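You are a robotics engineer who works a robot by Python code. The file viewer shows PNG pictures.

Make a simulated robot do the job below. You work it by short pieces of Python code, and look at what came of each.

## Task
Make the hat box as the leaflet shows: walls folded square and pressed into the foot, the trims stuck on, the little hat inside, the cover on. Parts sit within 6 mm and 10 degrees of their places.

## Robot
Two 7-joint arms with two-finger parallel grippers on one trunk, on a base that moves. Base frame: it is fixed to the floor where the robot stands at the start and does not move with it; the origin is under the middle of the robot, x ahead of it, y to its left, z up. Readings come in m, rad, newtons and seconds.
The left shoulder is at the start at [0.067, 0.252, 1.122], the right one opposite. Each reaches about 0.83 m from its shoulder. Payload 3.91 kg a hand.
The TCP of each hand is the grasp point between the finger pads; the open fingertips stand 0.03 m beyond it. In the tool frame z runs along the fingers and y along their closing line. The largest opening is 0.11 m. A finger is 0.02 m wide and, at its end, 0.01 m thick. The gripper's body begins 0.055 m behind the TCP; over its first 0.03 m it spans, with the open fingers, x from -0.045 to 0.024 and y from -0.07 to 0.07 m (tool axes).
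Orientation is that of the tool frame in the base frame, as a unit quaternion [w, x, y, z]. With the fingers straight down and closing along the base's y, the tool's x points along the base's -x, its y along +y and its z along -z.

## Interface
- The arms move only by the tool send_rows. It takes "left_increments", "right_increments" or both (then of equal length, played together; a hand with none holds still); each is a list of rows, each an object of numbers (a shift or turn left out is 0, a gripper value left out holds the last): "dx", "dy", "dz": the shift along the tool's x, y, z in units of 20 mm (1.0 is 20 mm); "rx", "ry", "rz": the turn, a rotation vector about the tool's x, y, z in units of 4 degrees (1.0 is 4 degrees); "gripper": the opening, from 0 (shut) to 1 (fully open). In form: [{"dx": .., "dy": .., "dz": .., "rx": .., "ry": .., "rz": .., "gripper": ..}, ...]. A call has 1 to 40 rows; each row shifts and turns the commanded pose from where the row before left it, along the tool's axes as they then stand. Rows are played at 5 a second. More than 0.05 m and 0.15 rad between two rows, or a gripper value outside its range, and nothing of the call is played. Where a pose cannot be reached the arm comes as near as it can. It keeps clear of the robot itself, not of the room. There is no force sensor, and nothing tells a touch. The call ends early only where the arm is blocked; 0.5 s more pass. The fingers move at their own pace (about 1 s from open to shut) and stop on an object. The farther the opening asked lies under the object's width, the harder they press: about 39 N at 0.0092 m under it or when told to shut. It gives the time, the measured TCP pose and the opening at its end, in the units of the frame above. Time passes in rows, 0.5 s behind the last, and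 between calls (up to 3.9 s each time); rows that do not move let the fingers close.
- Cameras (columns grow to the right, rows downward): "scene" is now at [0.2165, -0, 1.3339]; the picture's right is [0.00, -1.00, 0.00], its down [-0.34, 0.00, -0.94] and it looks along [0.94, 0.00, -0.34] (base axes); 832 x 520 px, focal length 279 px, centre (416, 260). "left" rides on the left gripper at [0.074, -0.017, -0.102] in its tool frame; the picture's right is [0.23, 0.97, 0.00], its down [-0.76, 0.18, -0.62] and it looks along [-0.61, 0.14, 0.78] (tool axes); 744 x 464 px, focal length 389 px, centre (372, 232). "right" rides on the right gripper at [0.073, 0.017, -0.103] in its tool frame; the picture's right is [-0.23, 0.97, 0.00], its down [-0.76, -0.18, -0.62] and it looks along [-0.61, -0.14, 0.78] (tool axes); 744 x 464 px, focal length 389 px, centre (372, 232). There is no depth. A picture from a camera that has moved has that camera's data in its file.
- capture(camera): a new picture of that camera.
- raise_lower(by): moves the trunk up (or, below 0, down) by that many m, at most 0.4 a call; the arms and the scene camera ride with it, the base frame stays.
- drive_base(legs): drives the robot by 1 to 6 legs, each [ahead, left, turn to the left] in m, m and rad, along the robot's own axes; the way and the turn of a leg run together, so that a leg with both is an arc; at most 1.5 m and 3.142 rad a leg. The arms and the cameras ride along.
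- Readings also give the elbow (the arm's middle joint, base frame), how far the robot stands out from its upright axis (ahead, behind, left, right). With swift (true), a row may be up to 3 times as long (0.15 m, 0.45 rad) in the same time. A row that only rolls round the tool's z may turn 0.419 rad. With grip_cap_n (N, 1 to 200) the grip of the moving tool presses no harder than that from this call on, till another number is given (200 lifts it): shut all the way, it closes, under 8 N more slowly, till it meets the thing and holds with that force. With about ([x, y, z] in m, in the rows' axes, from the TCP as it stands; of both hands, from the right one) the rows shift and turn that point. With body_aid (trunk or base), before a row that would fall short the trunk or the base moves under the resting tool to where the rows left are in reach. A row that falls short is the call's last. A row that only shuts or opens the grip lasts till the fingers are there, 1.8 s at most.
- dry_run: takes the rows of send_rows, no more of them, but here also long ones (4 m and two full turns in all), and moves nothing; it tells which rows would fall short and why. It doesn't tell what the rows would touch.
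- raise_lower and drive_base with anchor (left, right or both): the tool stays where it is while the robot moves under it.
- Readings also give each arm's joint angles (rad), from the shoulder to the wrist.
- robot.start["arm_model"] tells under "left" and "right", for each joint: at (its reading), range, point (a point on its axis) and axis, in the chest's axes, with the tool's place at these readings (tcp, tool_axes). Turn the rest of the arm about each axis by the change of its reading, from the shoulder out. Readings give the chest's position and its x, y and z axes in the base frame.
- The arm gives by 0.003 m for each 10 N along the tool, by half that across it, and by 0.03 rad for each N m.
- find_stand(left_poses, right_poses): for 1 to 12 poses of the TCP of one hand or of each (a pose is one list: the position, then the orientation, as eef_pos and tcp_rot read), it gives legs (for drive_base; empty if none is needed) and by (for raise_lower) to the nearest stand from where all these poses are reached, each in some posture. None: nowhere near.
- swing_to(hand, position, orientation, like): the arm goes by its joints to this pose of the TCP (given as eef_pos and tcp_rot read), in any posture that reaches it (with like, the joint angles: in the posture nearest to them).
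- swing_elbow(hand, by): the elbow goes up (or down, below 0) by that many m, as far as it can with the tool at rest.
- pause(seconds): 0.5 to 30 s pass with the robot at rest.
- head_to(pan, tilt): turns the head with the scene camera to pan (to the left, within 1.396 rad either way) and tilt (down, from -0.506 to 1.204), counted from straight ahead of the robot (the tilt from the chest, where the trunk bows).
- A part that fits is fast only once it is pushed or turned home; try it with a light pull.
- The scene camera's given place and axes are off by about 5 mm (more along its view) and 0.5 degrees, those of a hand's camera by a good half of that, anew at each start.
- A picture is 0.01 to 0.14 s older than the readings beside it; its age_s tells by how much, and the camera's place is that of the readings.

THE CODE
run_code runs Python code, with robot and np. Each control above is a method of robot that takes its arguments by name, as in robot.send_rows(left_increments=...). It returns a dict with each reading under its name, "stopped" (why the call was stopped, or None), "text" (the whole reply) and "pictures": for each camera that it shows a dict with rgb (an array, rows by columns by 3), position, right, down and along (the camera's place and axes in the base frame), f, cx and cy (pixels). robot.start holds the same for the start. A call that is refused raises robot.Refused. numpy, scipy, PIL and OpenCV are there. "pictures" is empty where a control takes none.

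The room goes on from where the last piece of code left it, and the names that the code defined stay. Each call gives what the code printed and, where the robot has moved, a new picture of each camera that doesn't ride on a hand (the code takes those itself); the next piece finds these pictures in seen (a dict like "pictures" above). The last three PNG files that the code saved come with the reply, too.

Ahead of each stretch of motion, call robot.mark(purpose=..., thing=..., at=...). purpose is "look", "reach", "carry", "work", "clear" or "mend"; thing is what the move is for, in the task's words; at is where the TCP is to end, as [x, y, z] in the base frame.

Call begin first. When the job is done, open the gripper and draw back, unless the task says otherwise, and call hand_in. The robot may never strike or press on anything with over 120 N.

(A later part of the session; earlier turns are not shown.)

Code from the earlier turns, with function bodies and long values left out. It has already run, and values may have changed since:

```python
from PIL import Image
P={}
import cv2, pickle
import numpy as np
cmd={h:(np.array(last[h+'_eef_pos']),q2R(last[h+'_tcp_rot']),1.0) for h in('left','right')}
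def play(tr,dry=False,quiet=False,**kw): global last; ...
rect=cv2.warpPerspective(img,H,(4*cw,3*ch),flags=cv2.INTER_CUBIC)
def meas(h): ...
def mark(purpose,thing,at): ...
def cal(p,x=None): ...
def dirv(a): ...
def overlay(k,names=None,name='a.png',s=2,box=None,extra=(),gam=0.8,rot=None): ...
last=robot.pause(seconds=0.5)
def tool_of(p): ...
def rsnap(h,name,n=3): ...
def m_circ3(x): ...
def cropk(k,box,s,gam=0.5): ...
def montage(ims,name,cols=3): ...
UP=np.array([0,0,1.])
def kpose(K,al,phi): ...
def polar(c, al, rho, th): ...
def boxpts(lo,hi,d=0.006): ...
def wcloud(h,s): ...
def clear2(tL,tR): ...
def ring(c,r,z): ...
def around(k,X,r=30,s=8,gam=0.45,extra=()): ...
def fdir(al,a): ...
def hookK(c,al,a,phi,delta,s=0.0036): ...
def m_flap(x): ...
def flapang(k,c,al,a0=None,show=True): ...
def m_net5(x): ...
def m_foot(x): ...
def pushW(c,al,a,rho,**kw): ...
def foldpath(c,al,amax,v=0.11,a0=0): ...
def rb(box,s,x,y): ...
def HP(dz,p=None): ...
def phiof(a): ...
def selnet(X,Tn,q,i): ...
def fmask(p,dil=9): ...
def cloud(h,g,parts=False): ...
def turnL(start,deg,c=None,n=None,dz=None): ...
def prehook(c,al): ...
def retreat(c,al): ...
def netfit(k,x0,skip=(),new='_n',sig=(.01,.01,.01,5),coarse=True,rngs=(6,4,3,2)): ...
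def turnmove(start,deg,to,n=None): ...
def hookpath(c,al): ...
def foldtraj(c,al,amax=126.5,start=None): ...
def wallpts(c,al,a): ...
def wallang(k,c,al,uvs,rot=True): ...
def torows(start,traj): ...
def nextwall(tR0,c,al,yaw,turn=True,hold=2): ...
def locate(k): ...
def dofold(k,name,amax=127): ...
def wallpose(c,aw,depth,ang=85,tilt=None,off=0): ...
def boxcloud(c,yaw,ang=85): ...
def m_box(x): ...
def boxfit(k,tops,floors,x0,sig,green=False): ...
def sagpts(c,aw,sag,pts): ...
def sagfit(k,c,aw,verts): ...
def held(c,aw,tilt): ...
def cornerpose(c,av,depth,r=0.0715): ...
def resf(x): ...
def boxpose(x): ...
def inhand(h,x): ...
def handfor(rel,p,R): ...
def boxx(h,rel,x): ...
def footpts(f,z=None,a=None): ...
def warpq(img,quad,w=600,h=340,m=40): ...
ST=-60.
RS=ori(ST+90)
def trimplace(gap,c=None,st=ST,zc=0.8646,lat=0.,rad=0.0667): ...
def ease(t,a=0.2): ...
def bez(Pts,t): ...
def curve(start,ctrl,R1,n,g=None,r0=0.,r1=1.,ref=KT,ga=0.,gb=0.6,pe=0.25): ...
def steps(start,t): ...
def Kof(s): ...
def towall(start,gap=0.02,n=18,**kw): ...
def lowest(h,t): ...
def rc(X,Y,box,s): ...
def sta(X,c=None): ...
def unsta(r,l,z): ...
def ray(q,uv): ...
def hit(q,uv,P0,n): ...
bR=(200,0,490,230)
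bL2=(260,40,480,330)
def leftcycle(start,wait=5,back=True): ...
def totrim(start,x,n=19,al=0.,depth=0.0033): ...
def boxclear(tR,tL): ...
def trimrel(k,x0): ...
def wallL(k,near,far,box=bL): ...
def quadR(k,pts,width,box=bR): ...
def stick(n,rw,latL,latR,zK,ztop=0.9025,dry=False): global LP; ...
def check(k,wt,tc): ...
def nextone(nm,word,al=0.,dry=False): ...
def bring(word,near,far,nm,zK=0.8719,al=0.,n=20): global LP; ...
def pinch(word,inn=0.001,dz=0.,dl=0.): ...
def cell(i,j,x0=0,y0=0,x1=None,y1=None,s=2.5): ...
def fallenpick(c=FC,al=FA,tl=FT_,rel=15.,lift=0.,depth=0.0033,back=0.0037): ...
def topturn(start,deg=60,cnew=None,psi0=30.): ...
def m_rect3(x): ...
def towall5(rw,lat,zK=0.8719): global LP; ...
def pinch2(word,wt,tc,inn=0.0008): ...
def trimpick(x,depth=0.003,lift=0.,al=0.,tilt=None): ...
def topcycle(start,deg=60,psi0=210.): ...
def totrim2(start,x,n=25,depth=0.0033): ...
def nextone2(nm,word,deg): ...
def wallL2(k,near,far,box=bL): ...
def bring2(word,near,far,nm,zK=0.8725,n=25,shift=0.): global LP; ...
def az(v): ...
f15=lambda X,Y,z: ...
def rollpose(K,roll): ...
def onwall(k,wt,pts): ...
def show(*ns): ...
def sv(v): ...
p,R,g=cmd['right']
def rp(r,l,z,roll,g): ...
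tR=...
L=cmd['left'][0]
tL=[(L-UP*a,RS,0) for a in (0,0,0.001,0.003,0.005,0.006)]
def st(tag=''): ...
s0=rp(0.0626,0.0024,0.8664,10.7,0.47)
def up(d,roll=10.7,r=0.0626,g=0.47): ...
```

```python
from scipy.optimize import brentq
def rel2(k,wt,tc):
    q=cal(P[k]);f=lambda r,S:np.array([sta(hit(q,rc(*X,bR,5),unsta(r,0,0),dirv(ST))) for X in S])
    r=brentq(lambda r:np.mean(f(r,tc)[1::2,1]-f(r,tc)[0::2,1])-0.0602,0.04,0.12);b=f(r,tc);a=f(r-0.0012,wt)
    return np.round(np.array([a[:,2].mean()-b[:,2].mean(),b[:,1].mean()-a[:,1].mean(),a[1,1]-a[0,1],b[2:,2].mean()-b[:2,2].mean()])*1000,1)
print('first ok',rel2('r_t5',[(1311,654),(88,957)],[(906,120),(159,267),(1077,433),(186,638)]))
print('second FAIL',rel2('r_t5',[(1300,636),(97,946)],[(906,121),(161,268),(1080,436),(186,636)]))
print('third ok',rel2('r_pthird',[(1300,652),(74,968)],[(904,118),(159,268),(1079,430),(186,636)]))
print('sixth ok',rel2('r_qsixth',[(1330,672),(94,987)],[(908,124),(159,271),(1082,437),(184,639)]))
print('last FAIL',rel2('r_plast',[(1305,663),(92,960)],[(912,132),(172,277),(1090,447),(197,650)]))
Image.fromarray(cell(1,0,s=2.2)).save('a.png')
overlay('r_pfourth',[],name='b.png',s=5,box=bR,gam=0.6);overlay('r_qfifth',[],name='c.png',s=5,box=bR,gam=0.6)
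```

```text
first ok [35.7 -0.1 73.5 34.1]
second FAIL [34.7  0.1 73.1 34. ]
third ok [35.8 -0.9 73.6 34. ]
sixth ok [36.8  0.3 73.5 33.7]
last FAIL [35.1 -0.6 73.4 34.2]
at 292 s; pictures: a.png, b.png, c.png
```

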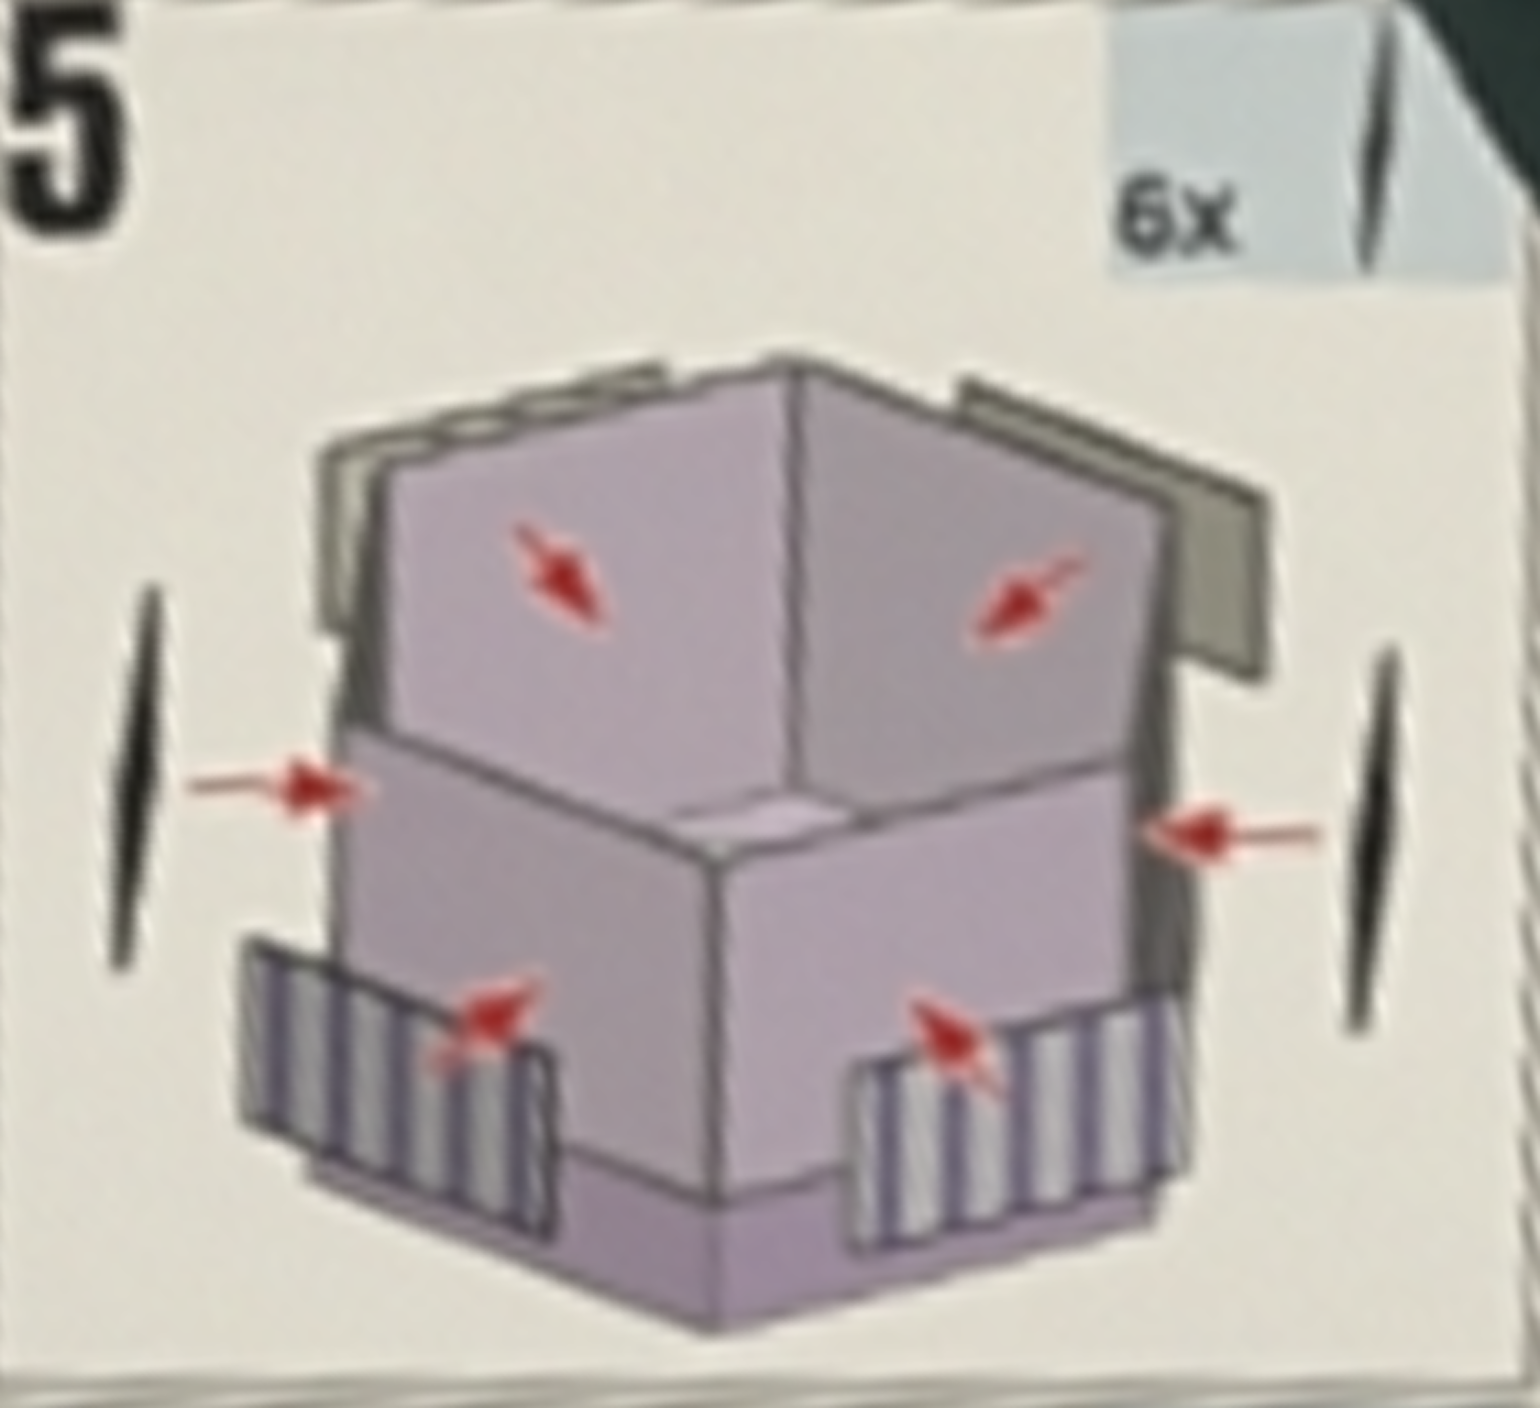

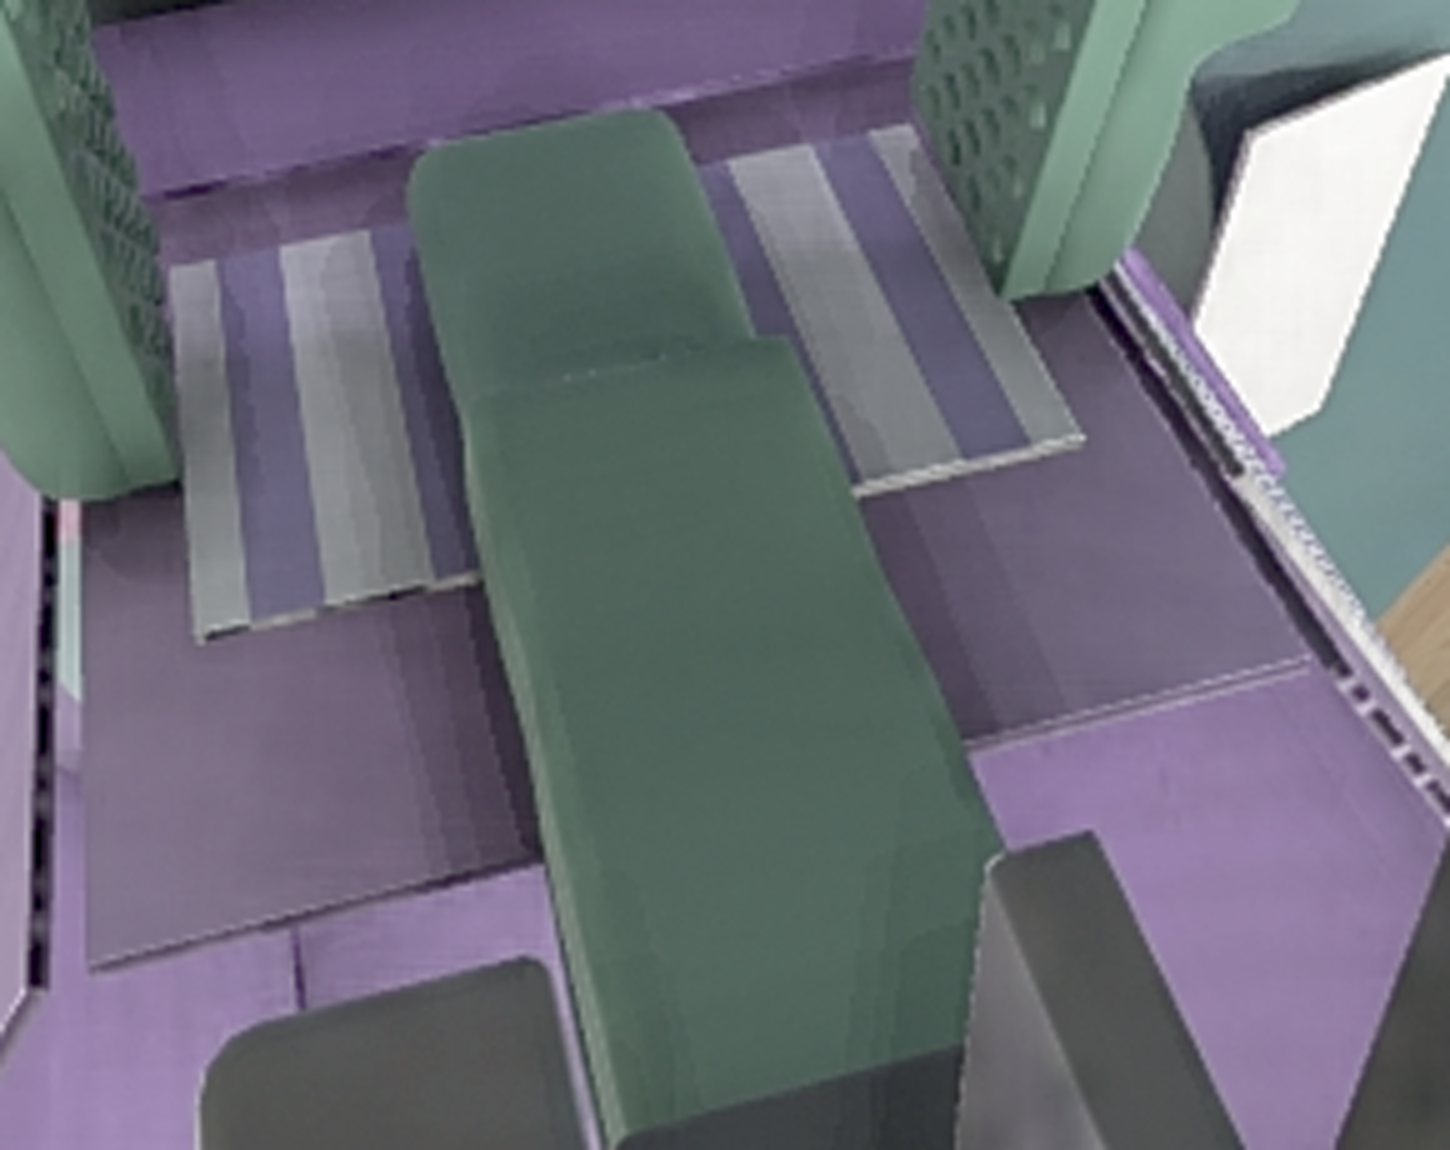

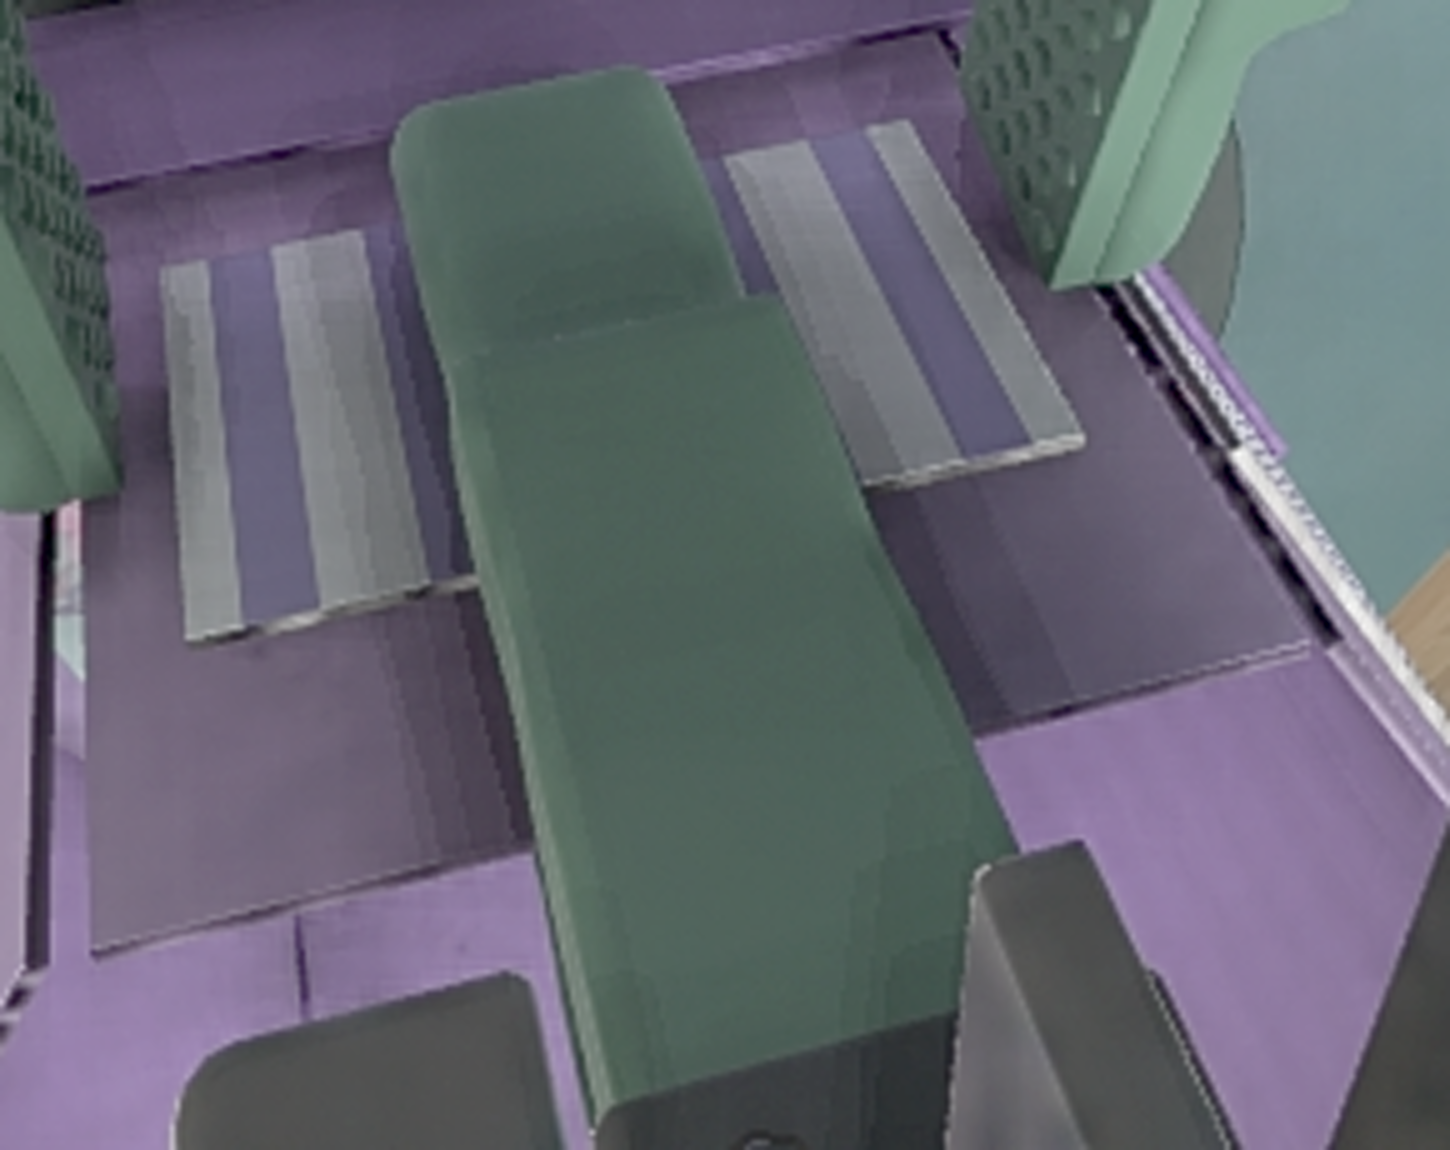

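```python
print('fourth ok',rel2('r_pfourth',[(1310,660),(90,968)],[(912,125),(170,268),(1083,436),(197,638)]))
print('fifth ok',rel2('r_qfifth',[(1308,645),(92,952)],[(908,121),(161,267),(1084,438),(186,638)]))
Image.fromarray(cell(1,1,s=2.2)).save('a.png')
Image.fromarray(cell(1,2,s=2.2)).save('b.png')
Image.fromarray(cv2.resize(rect,None,fx=0.55,fy=0.55,interpolation=cv2.INTER_AREA)).save('c.png')
```

```text
fourth ok [36.1 -0.6 73.7 34.2]
fifth ok [35.  -0.1 73.3 34.2]
at 292 s; pictures: a.png, b.png, c.png
```

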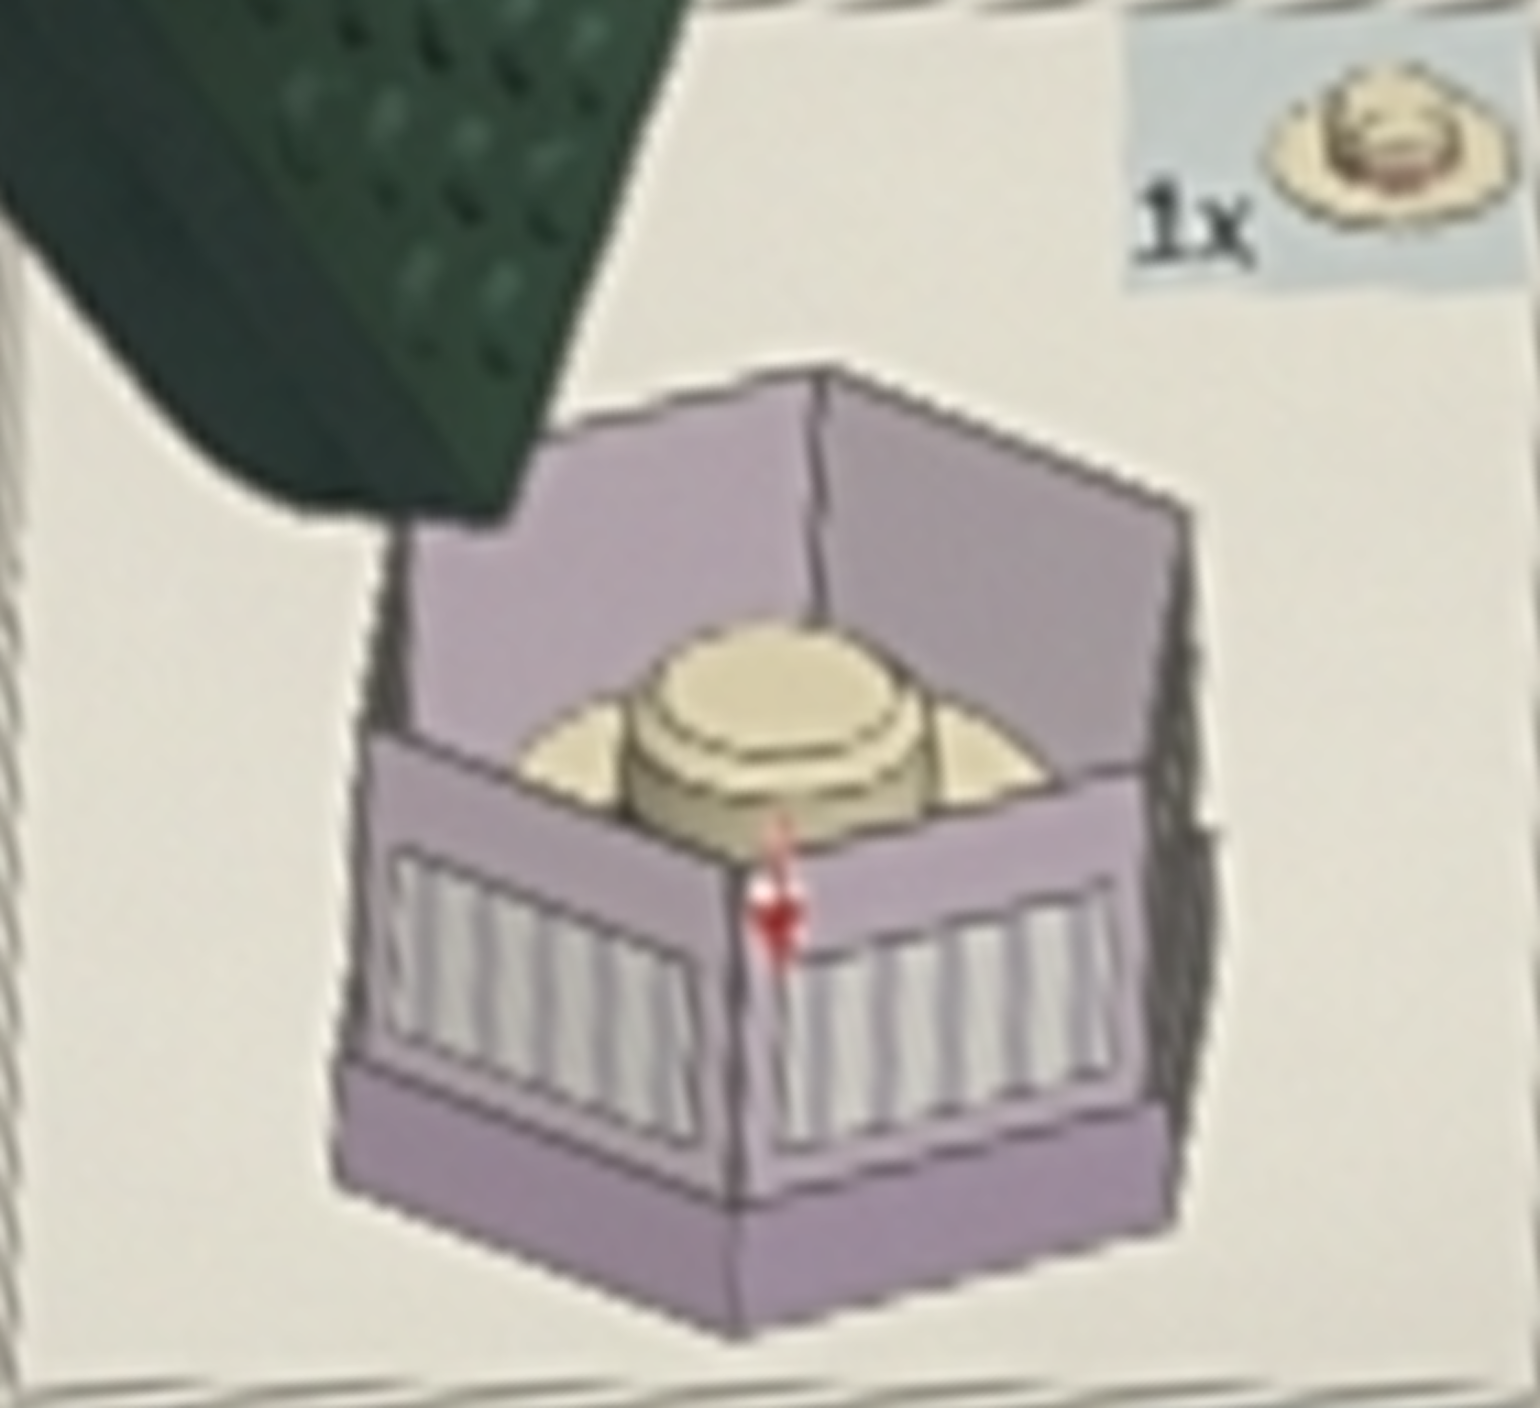

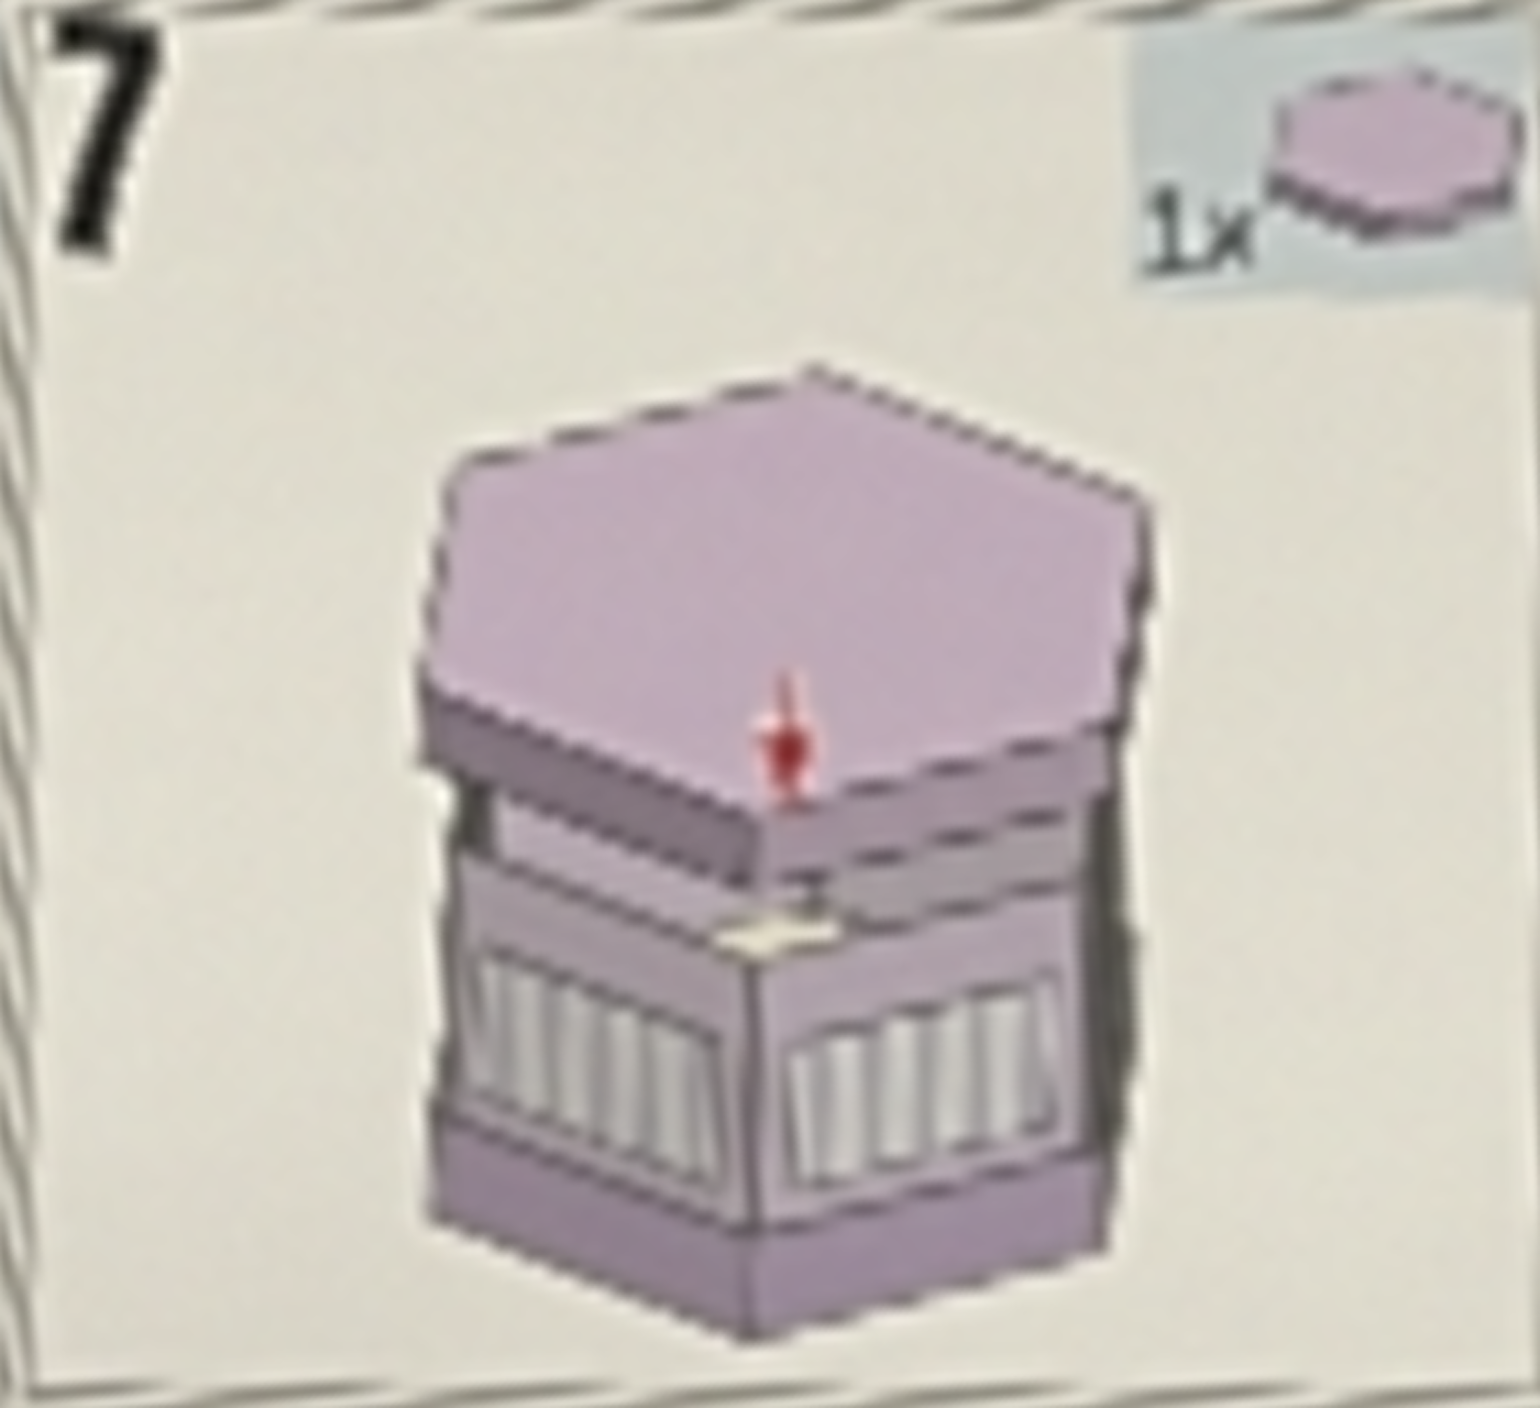

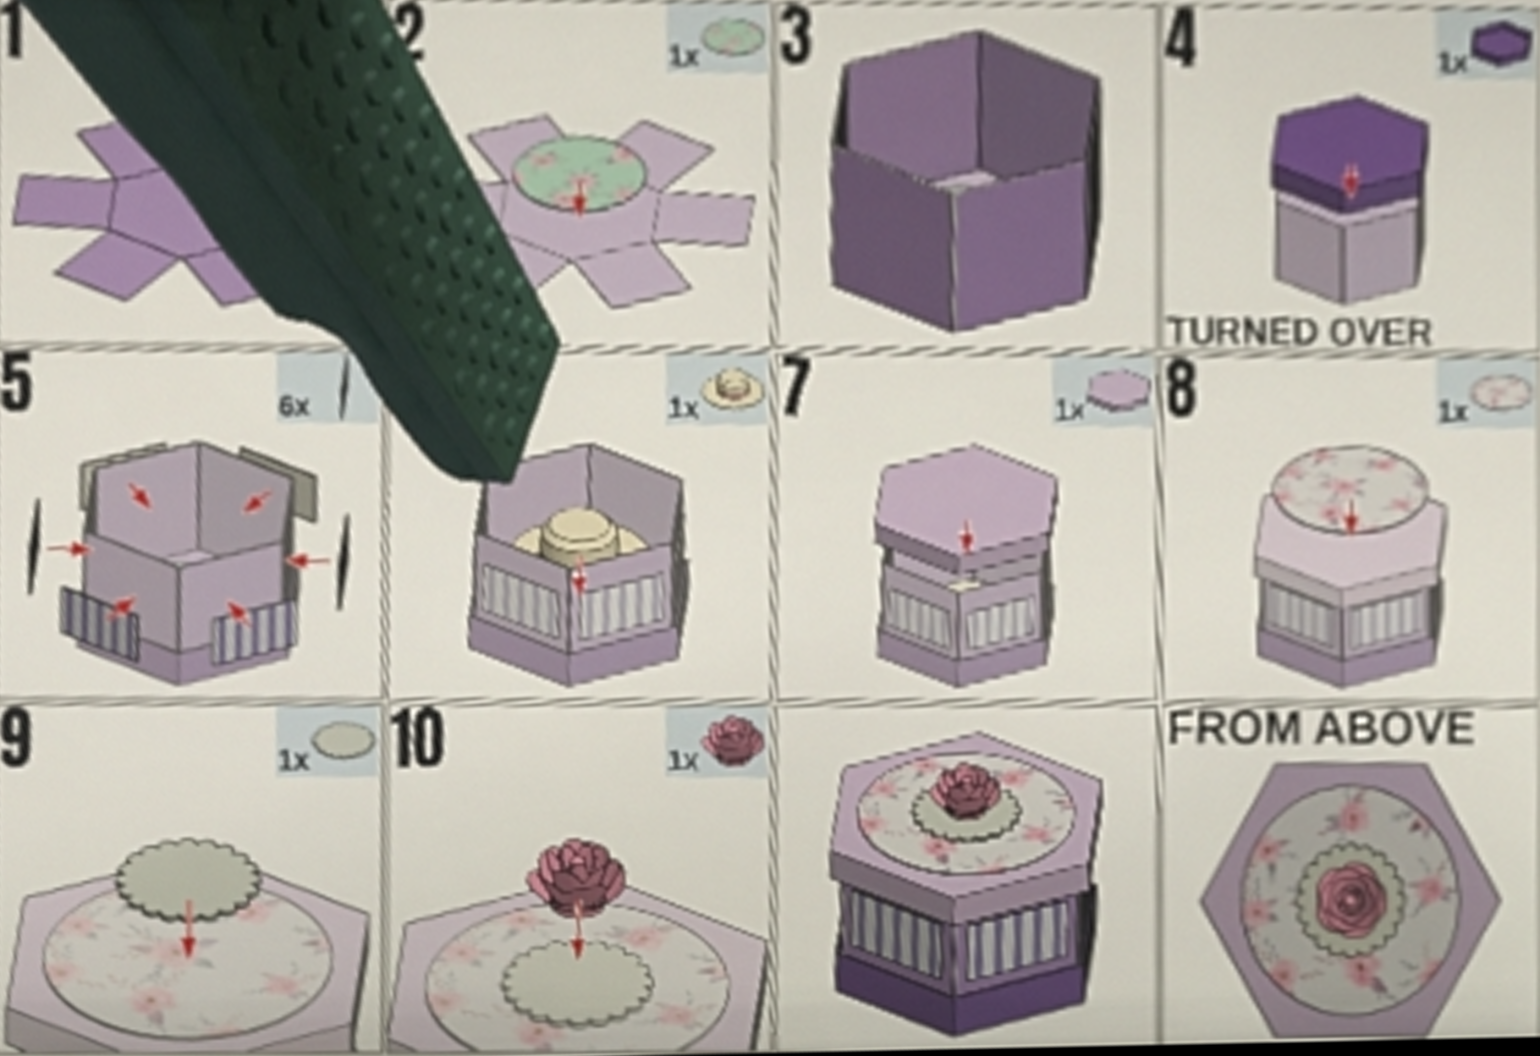

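```python
L=unsta(0.0636,-0.0016,0.919)
tR=[up(0.009,g=0.55),up(0.009,g=0.55),up(0.006,g=0.55),up(0.002,g=0.55),up(-0.0015,g=0.55),up(-0.0015,g=0.55)]+[up(-0.0015,g=0.42)]*3
tL=[(L-UP*a,RS,0) for a in (0.006,0.007,0.008,0.009,0.010)]
mark('mend','take the askew trim lower and tug it up its wall',up(0.007)[0])
play({'left':tL,'right':tR},grip_cap_n=36,quiet=True);st('regrip')
rsnap('right','m7r');print(sv(-P['m7r']['shift']))
if last['right_grip_width']>0.057:
    play({'right':[up(0.007,roll=7,g=0.42)]},quiet=True);st('tug')
rsnap('right','m8r');rsnap('left','m8l')
for k in ('m8r','m8l'): print(sv(-P[k]['shift']))
overlay('m7r',[], 'a.png',5,bR,gam=0.6)
overlay('m8r',[], 'b.png',5,bR,gam=0.6)
overlay('m8l',[], 'c.png',5,bL2,gam=0.6)
```

```text
NOTE ["left joints allow a turn about the tool's z of: [1.745, -4.189]", "right joints allow a turn about the tool's z of: [5.585, -1.396]"]
regrip R cmdK [0.0626 0.0027 0.8649] err [ 1.52 -1.2  -0.82] g 0.0585 | L cmd [ 0.0636 -0.0016  0.909 ] err [-0.75  1.51  8.  ] g 0.0001 t 294.6
[ 0.16 -0.3  -1.32]
NOTE ["right joints allow a turn about the tool's z of: [5.411, -1.396]"]
tug R cmdK [0.0626 0.0011 0.8733] err [ 2.32 -0.55 -3.63] g 0.0586 | L cmd [ 0.0636 -0.0016  0.909 ] err [-0.86  2.65  7.3 ] g 0.0001 t 295.2
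[ 0.24 -0.85 -3.5 ]
[0.83 0.39 6.86]
at 295 s; pictures: scene, a.png, b.png, c.png
```

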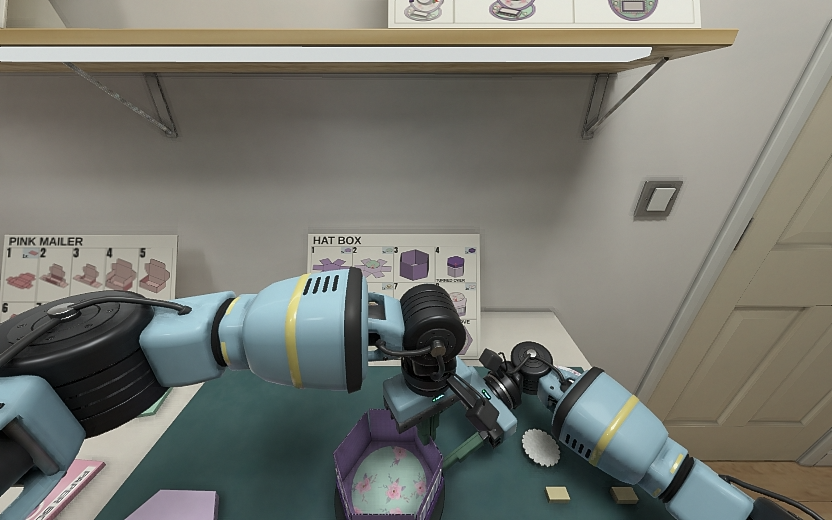

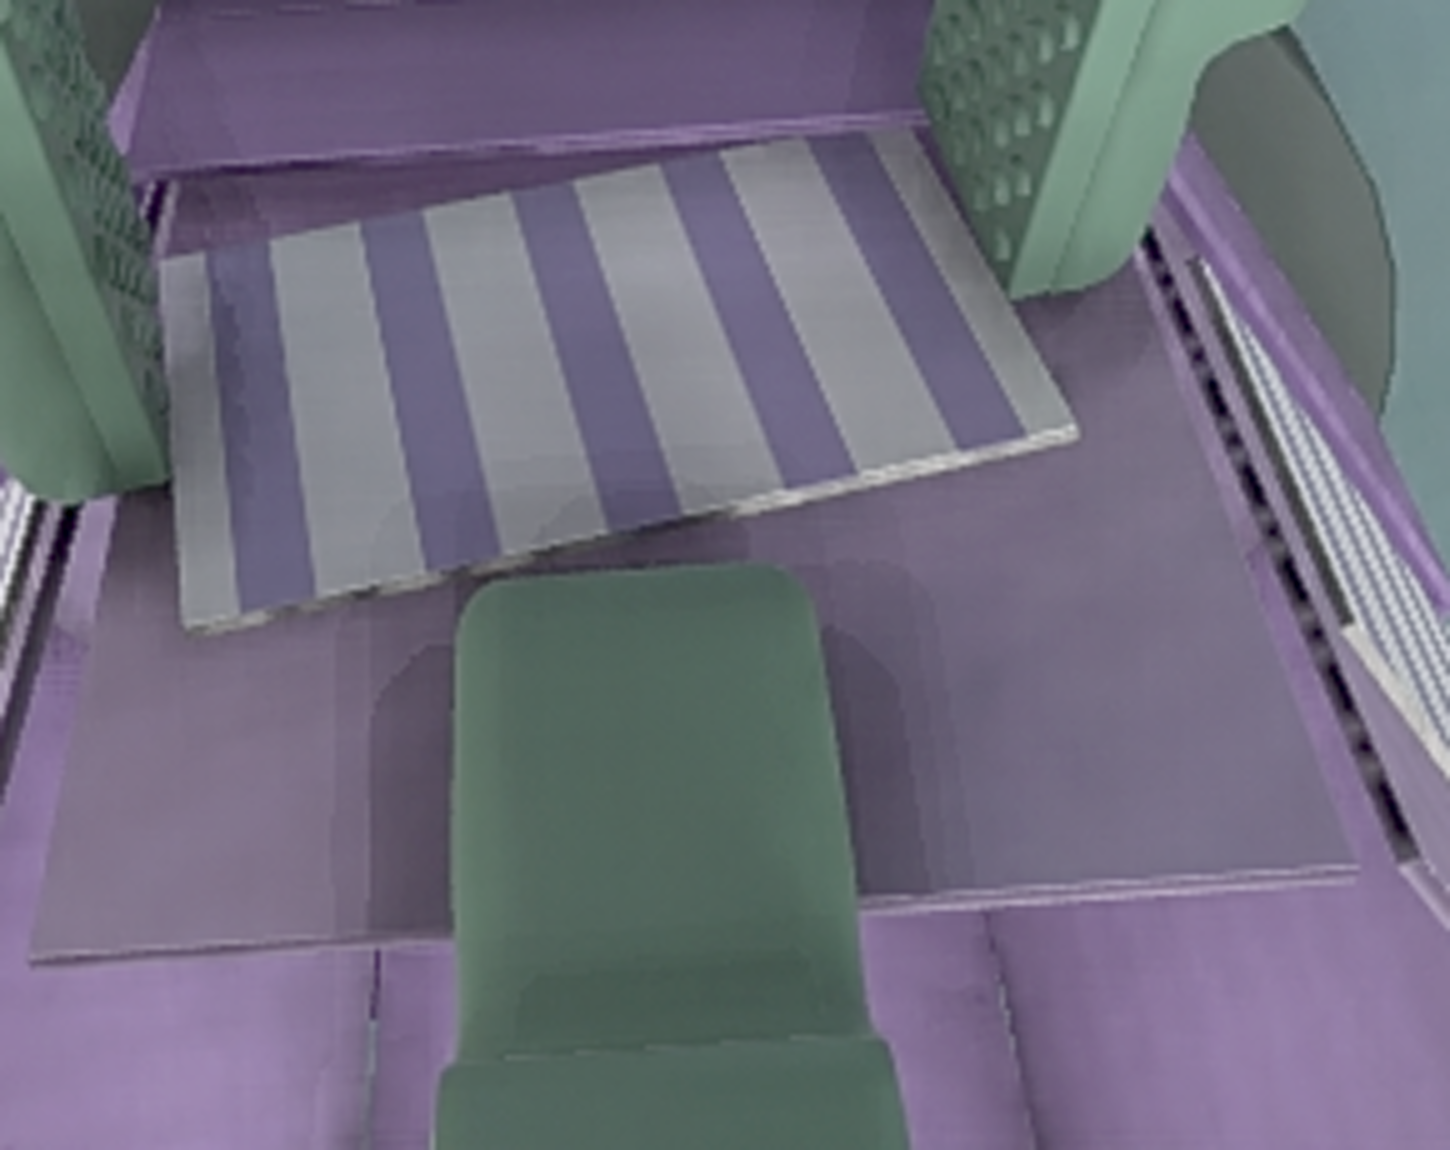

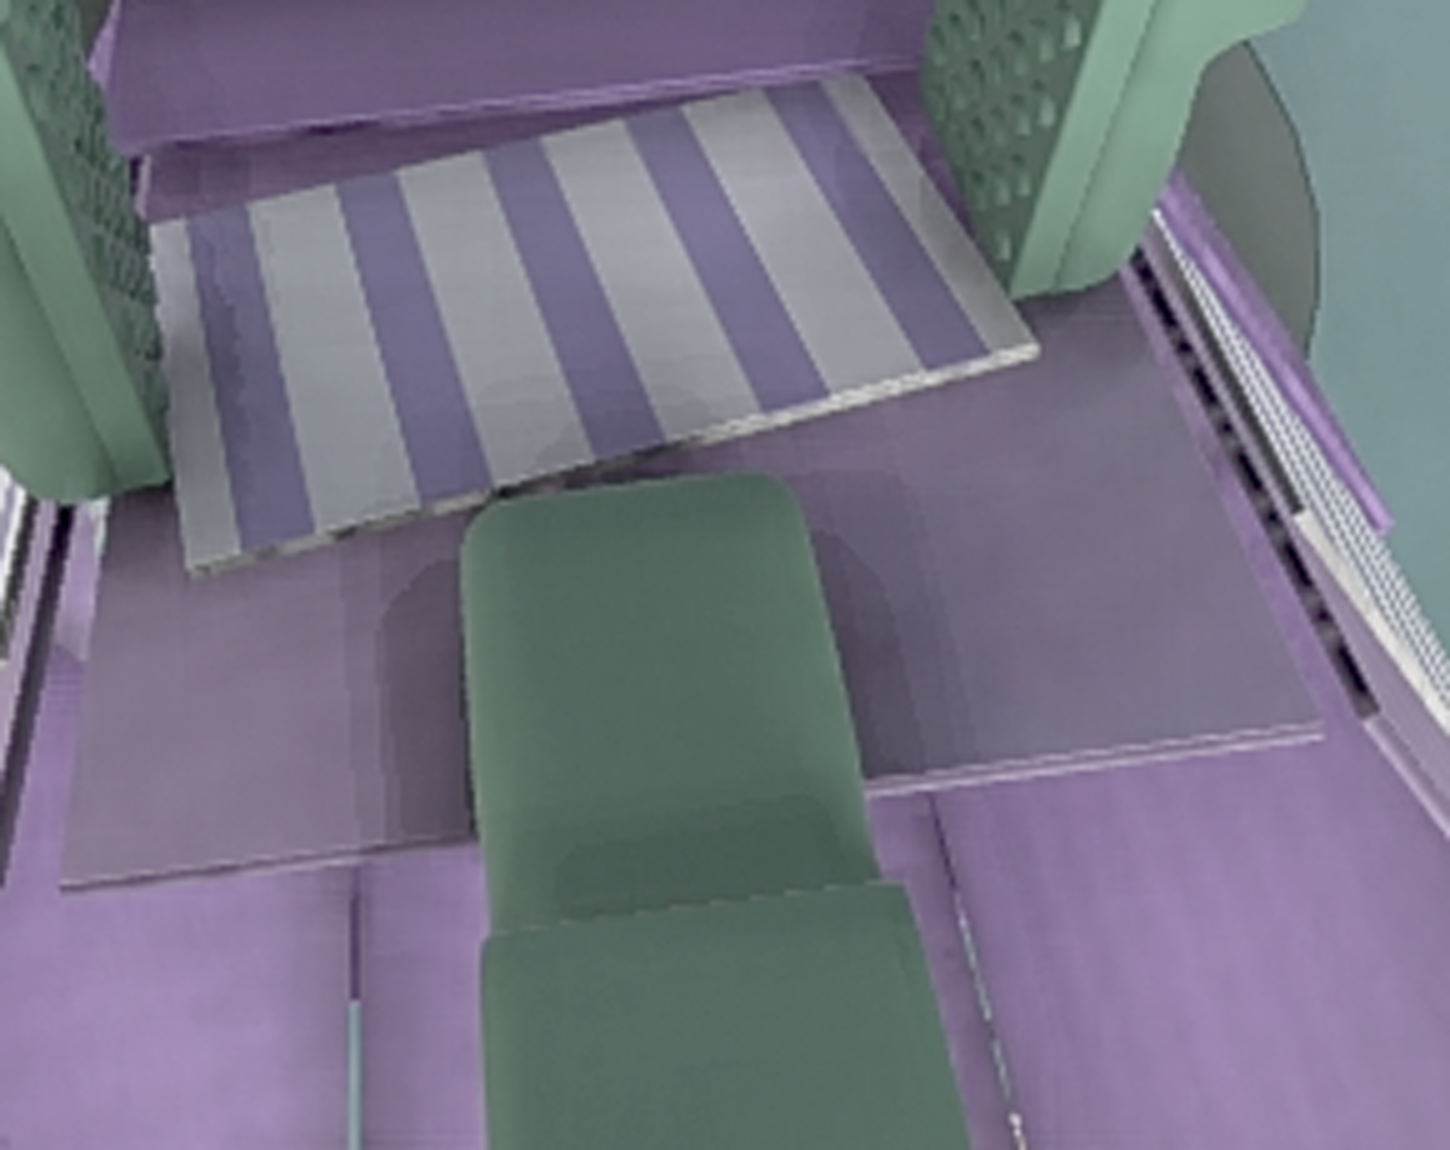

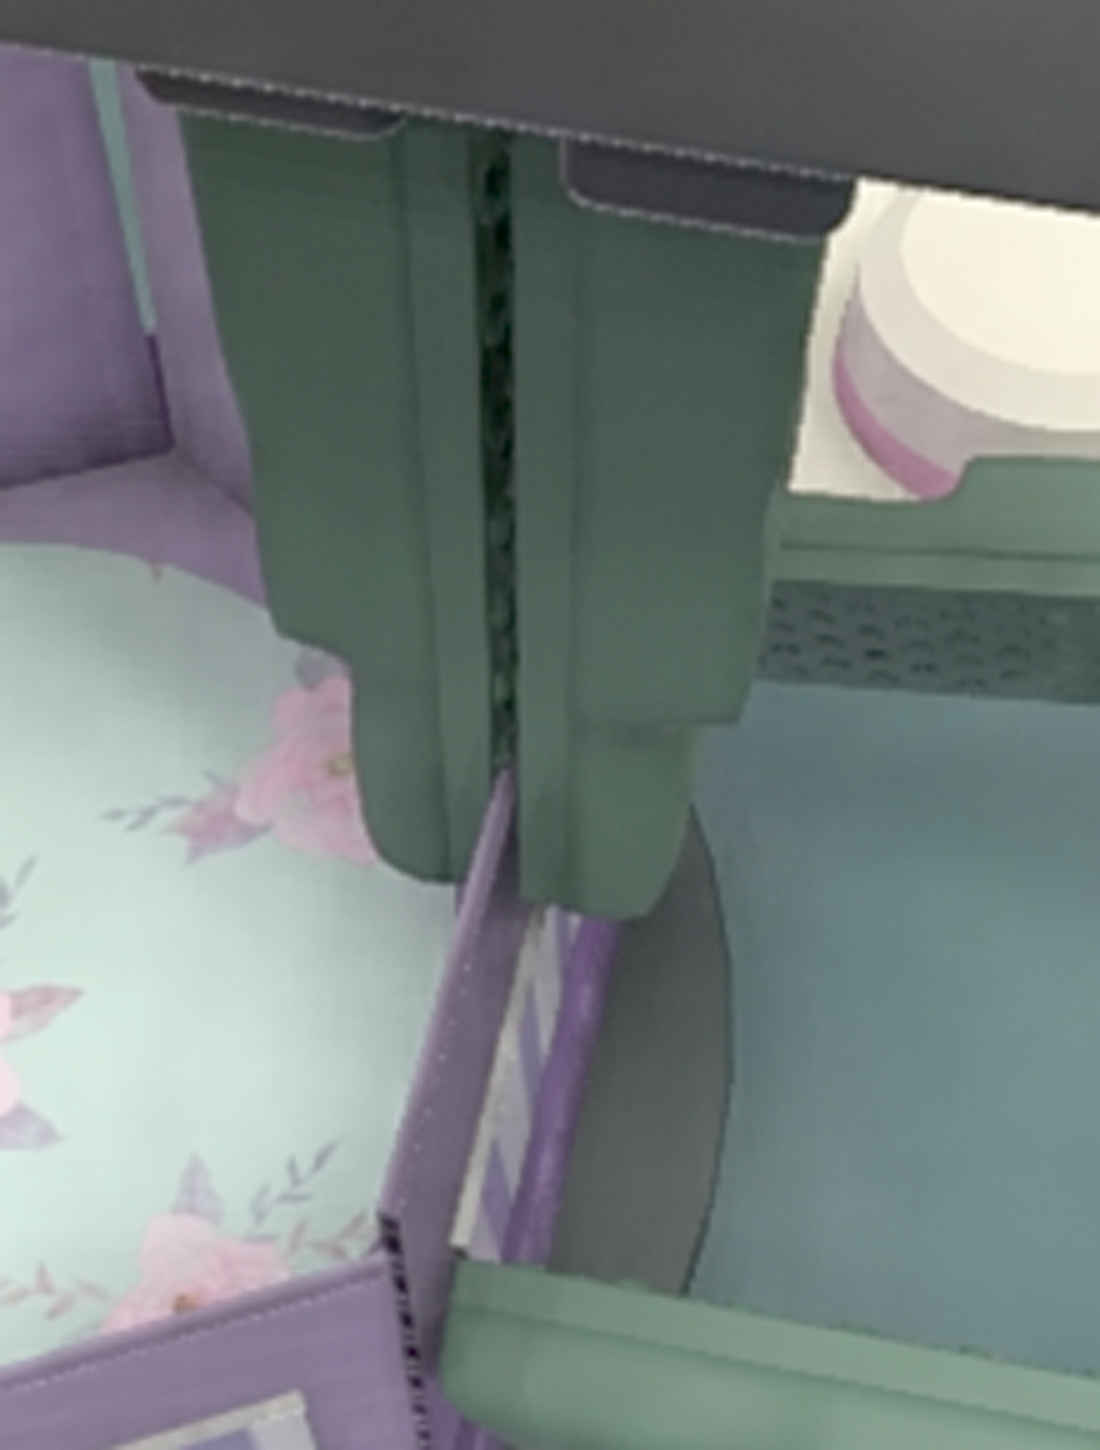

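```python
s=up(0.009,roll=7,r=0.0725,g=0.44)
mark('mend','peel the askew trim off its wall',s[0])
play({'right':[up(0.007,roll=7,r=0.0645,g=0.44),s]},quiet=True);st('pull')
rsnap('right','m9r');rsnap('left','m9l')
for k in ('m9r','m9l'): print(sv(-P[k]['shift']))
overlay('m9r',[], 'b.png',5,bR,gam=0.6)
overlay('m9l',[], 'c.png',5,bL2,gam=0.6)
```

```text
NOTE ["right joints allow a turn about the tool's z of: [5.411, -1.396]"]
pull R cmdK [0.0725 0.0007 0.8752] err [ 1.07 -1.92 -2.38] g 0.0585 | L cmd [ 0.0636 -0.0016  0.909 ] err [-0.37  2.42  7.3 ] g 0.0001 t 296.6
[ 0.44 -1.35 -2.91]
[1.37 0.23 6.81]
at 297 s; pictures: scene, b.png, c.png
```

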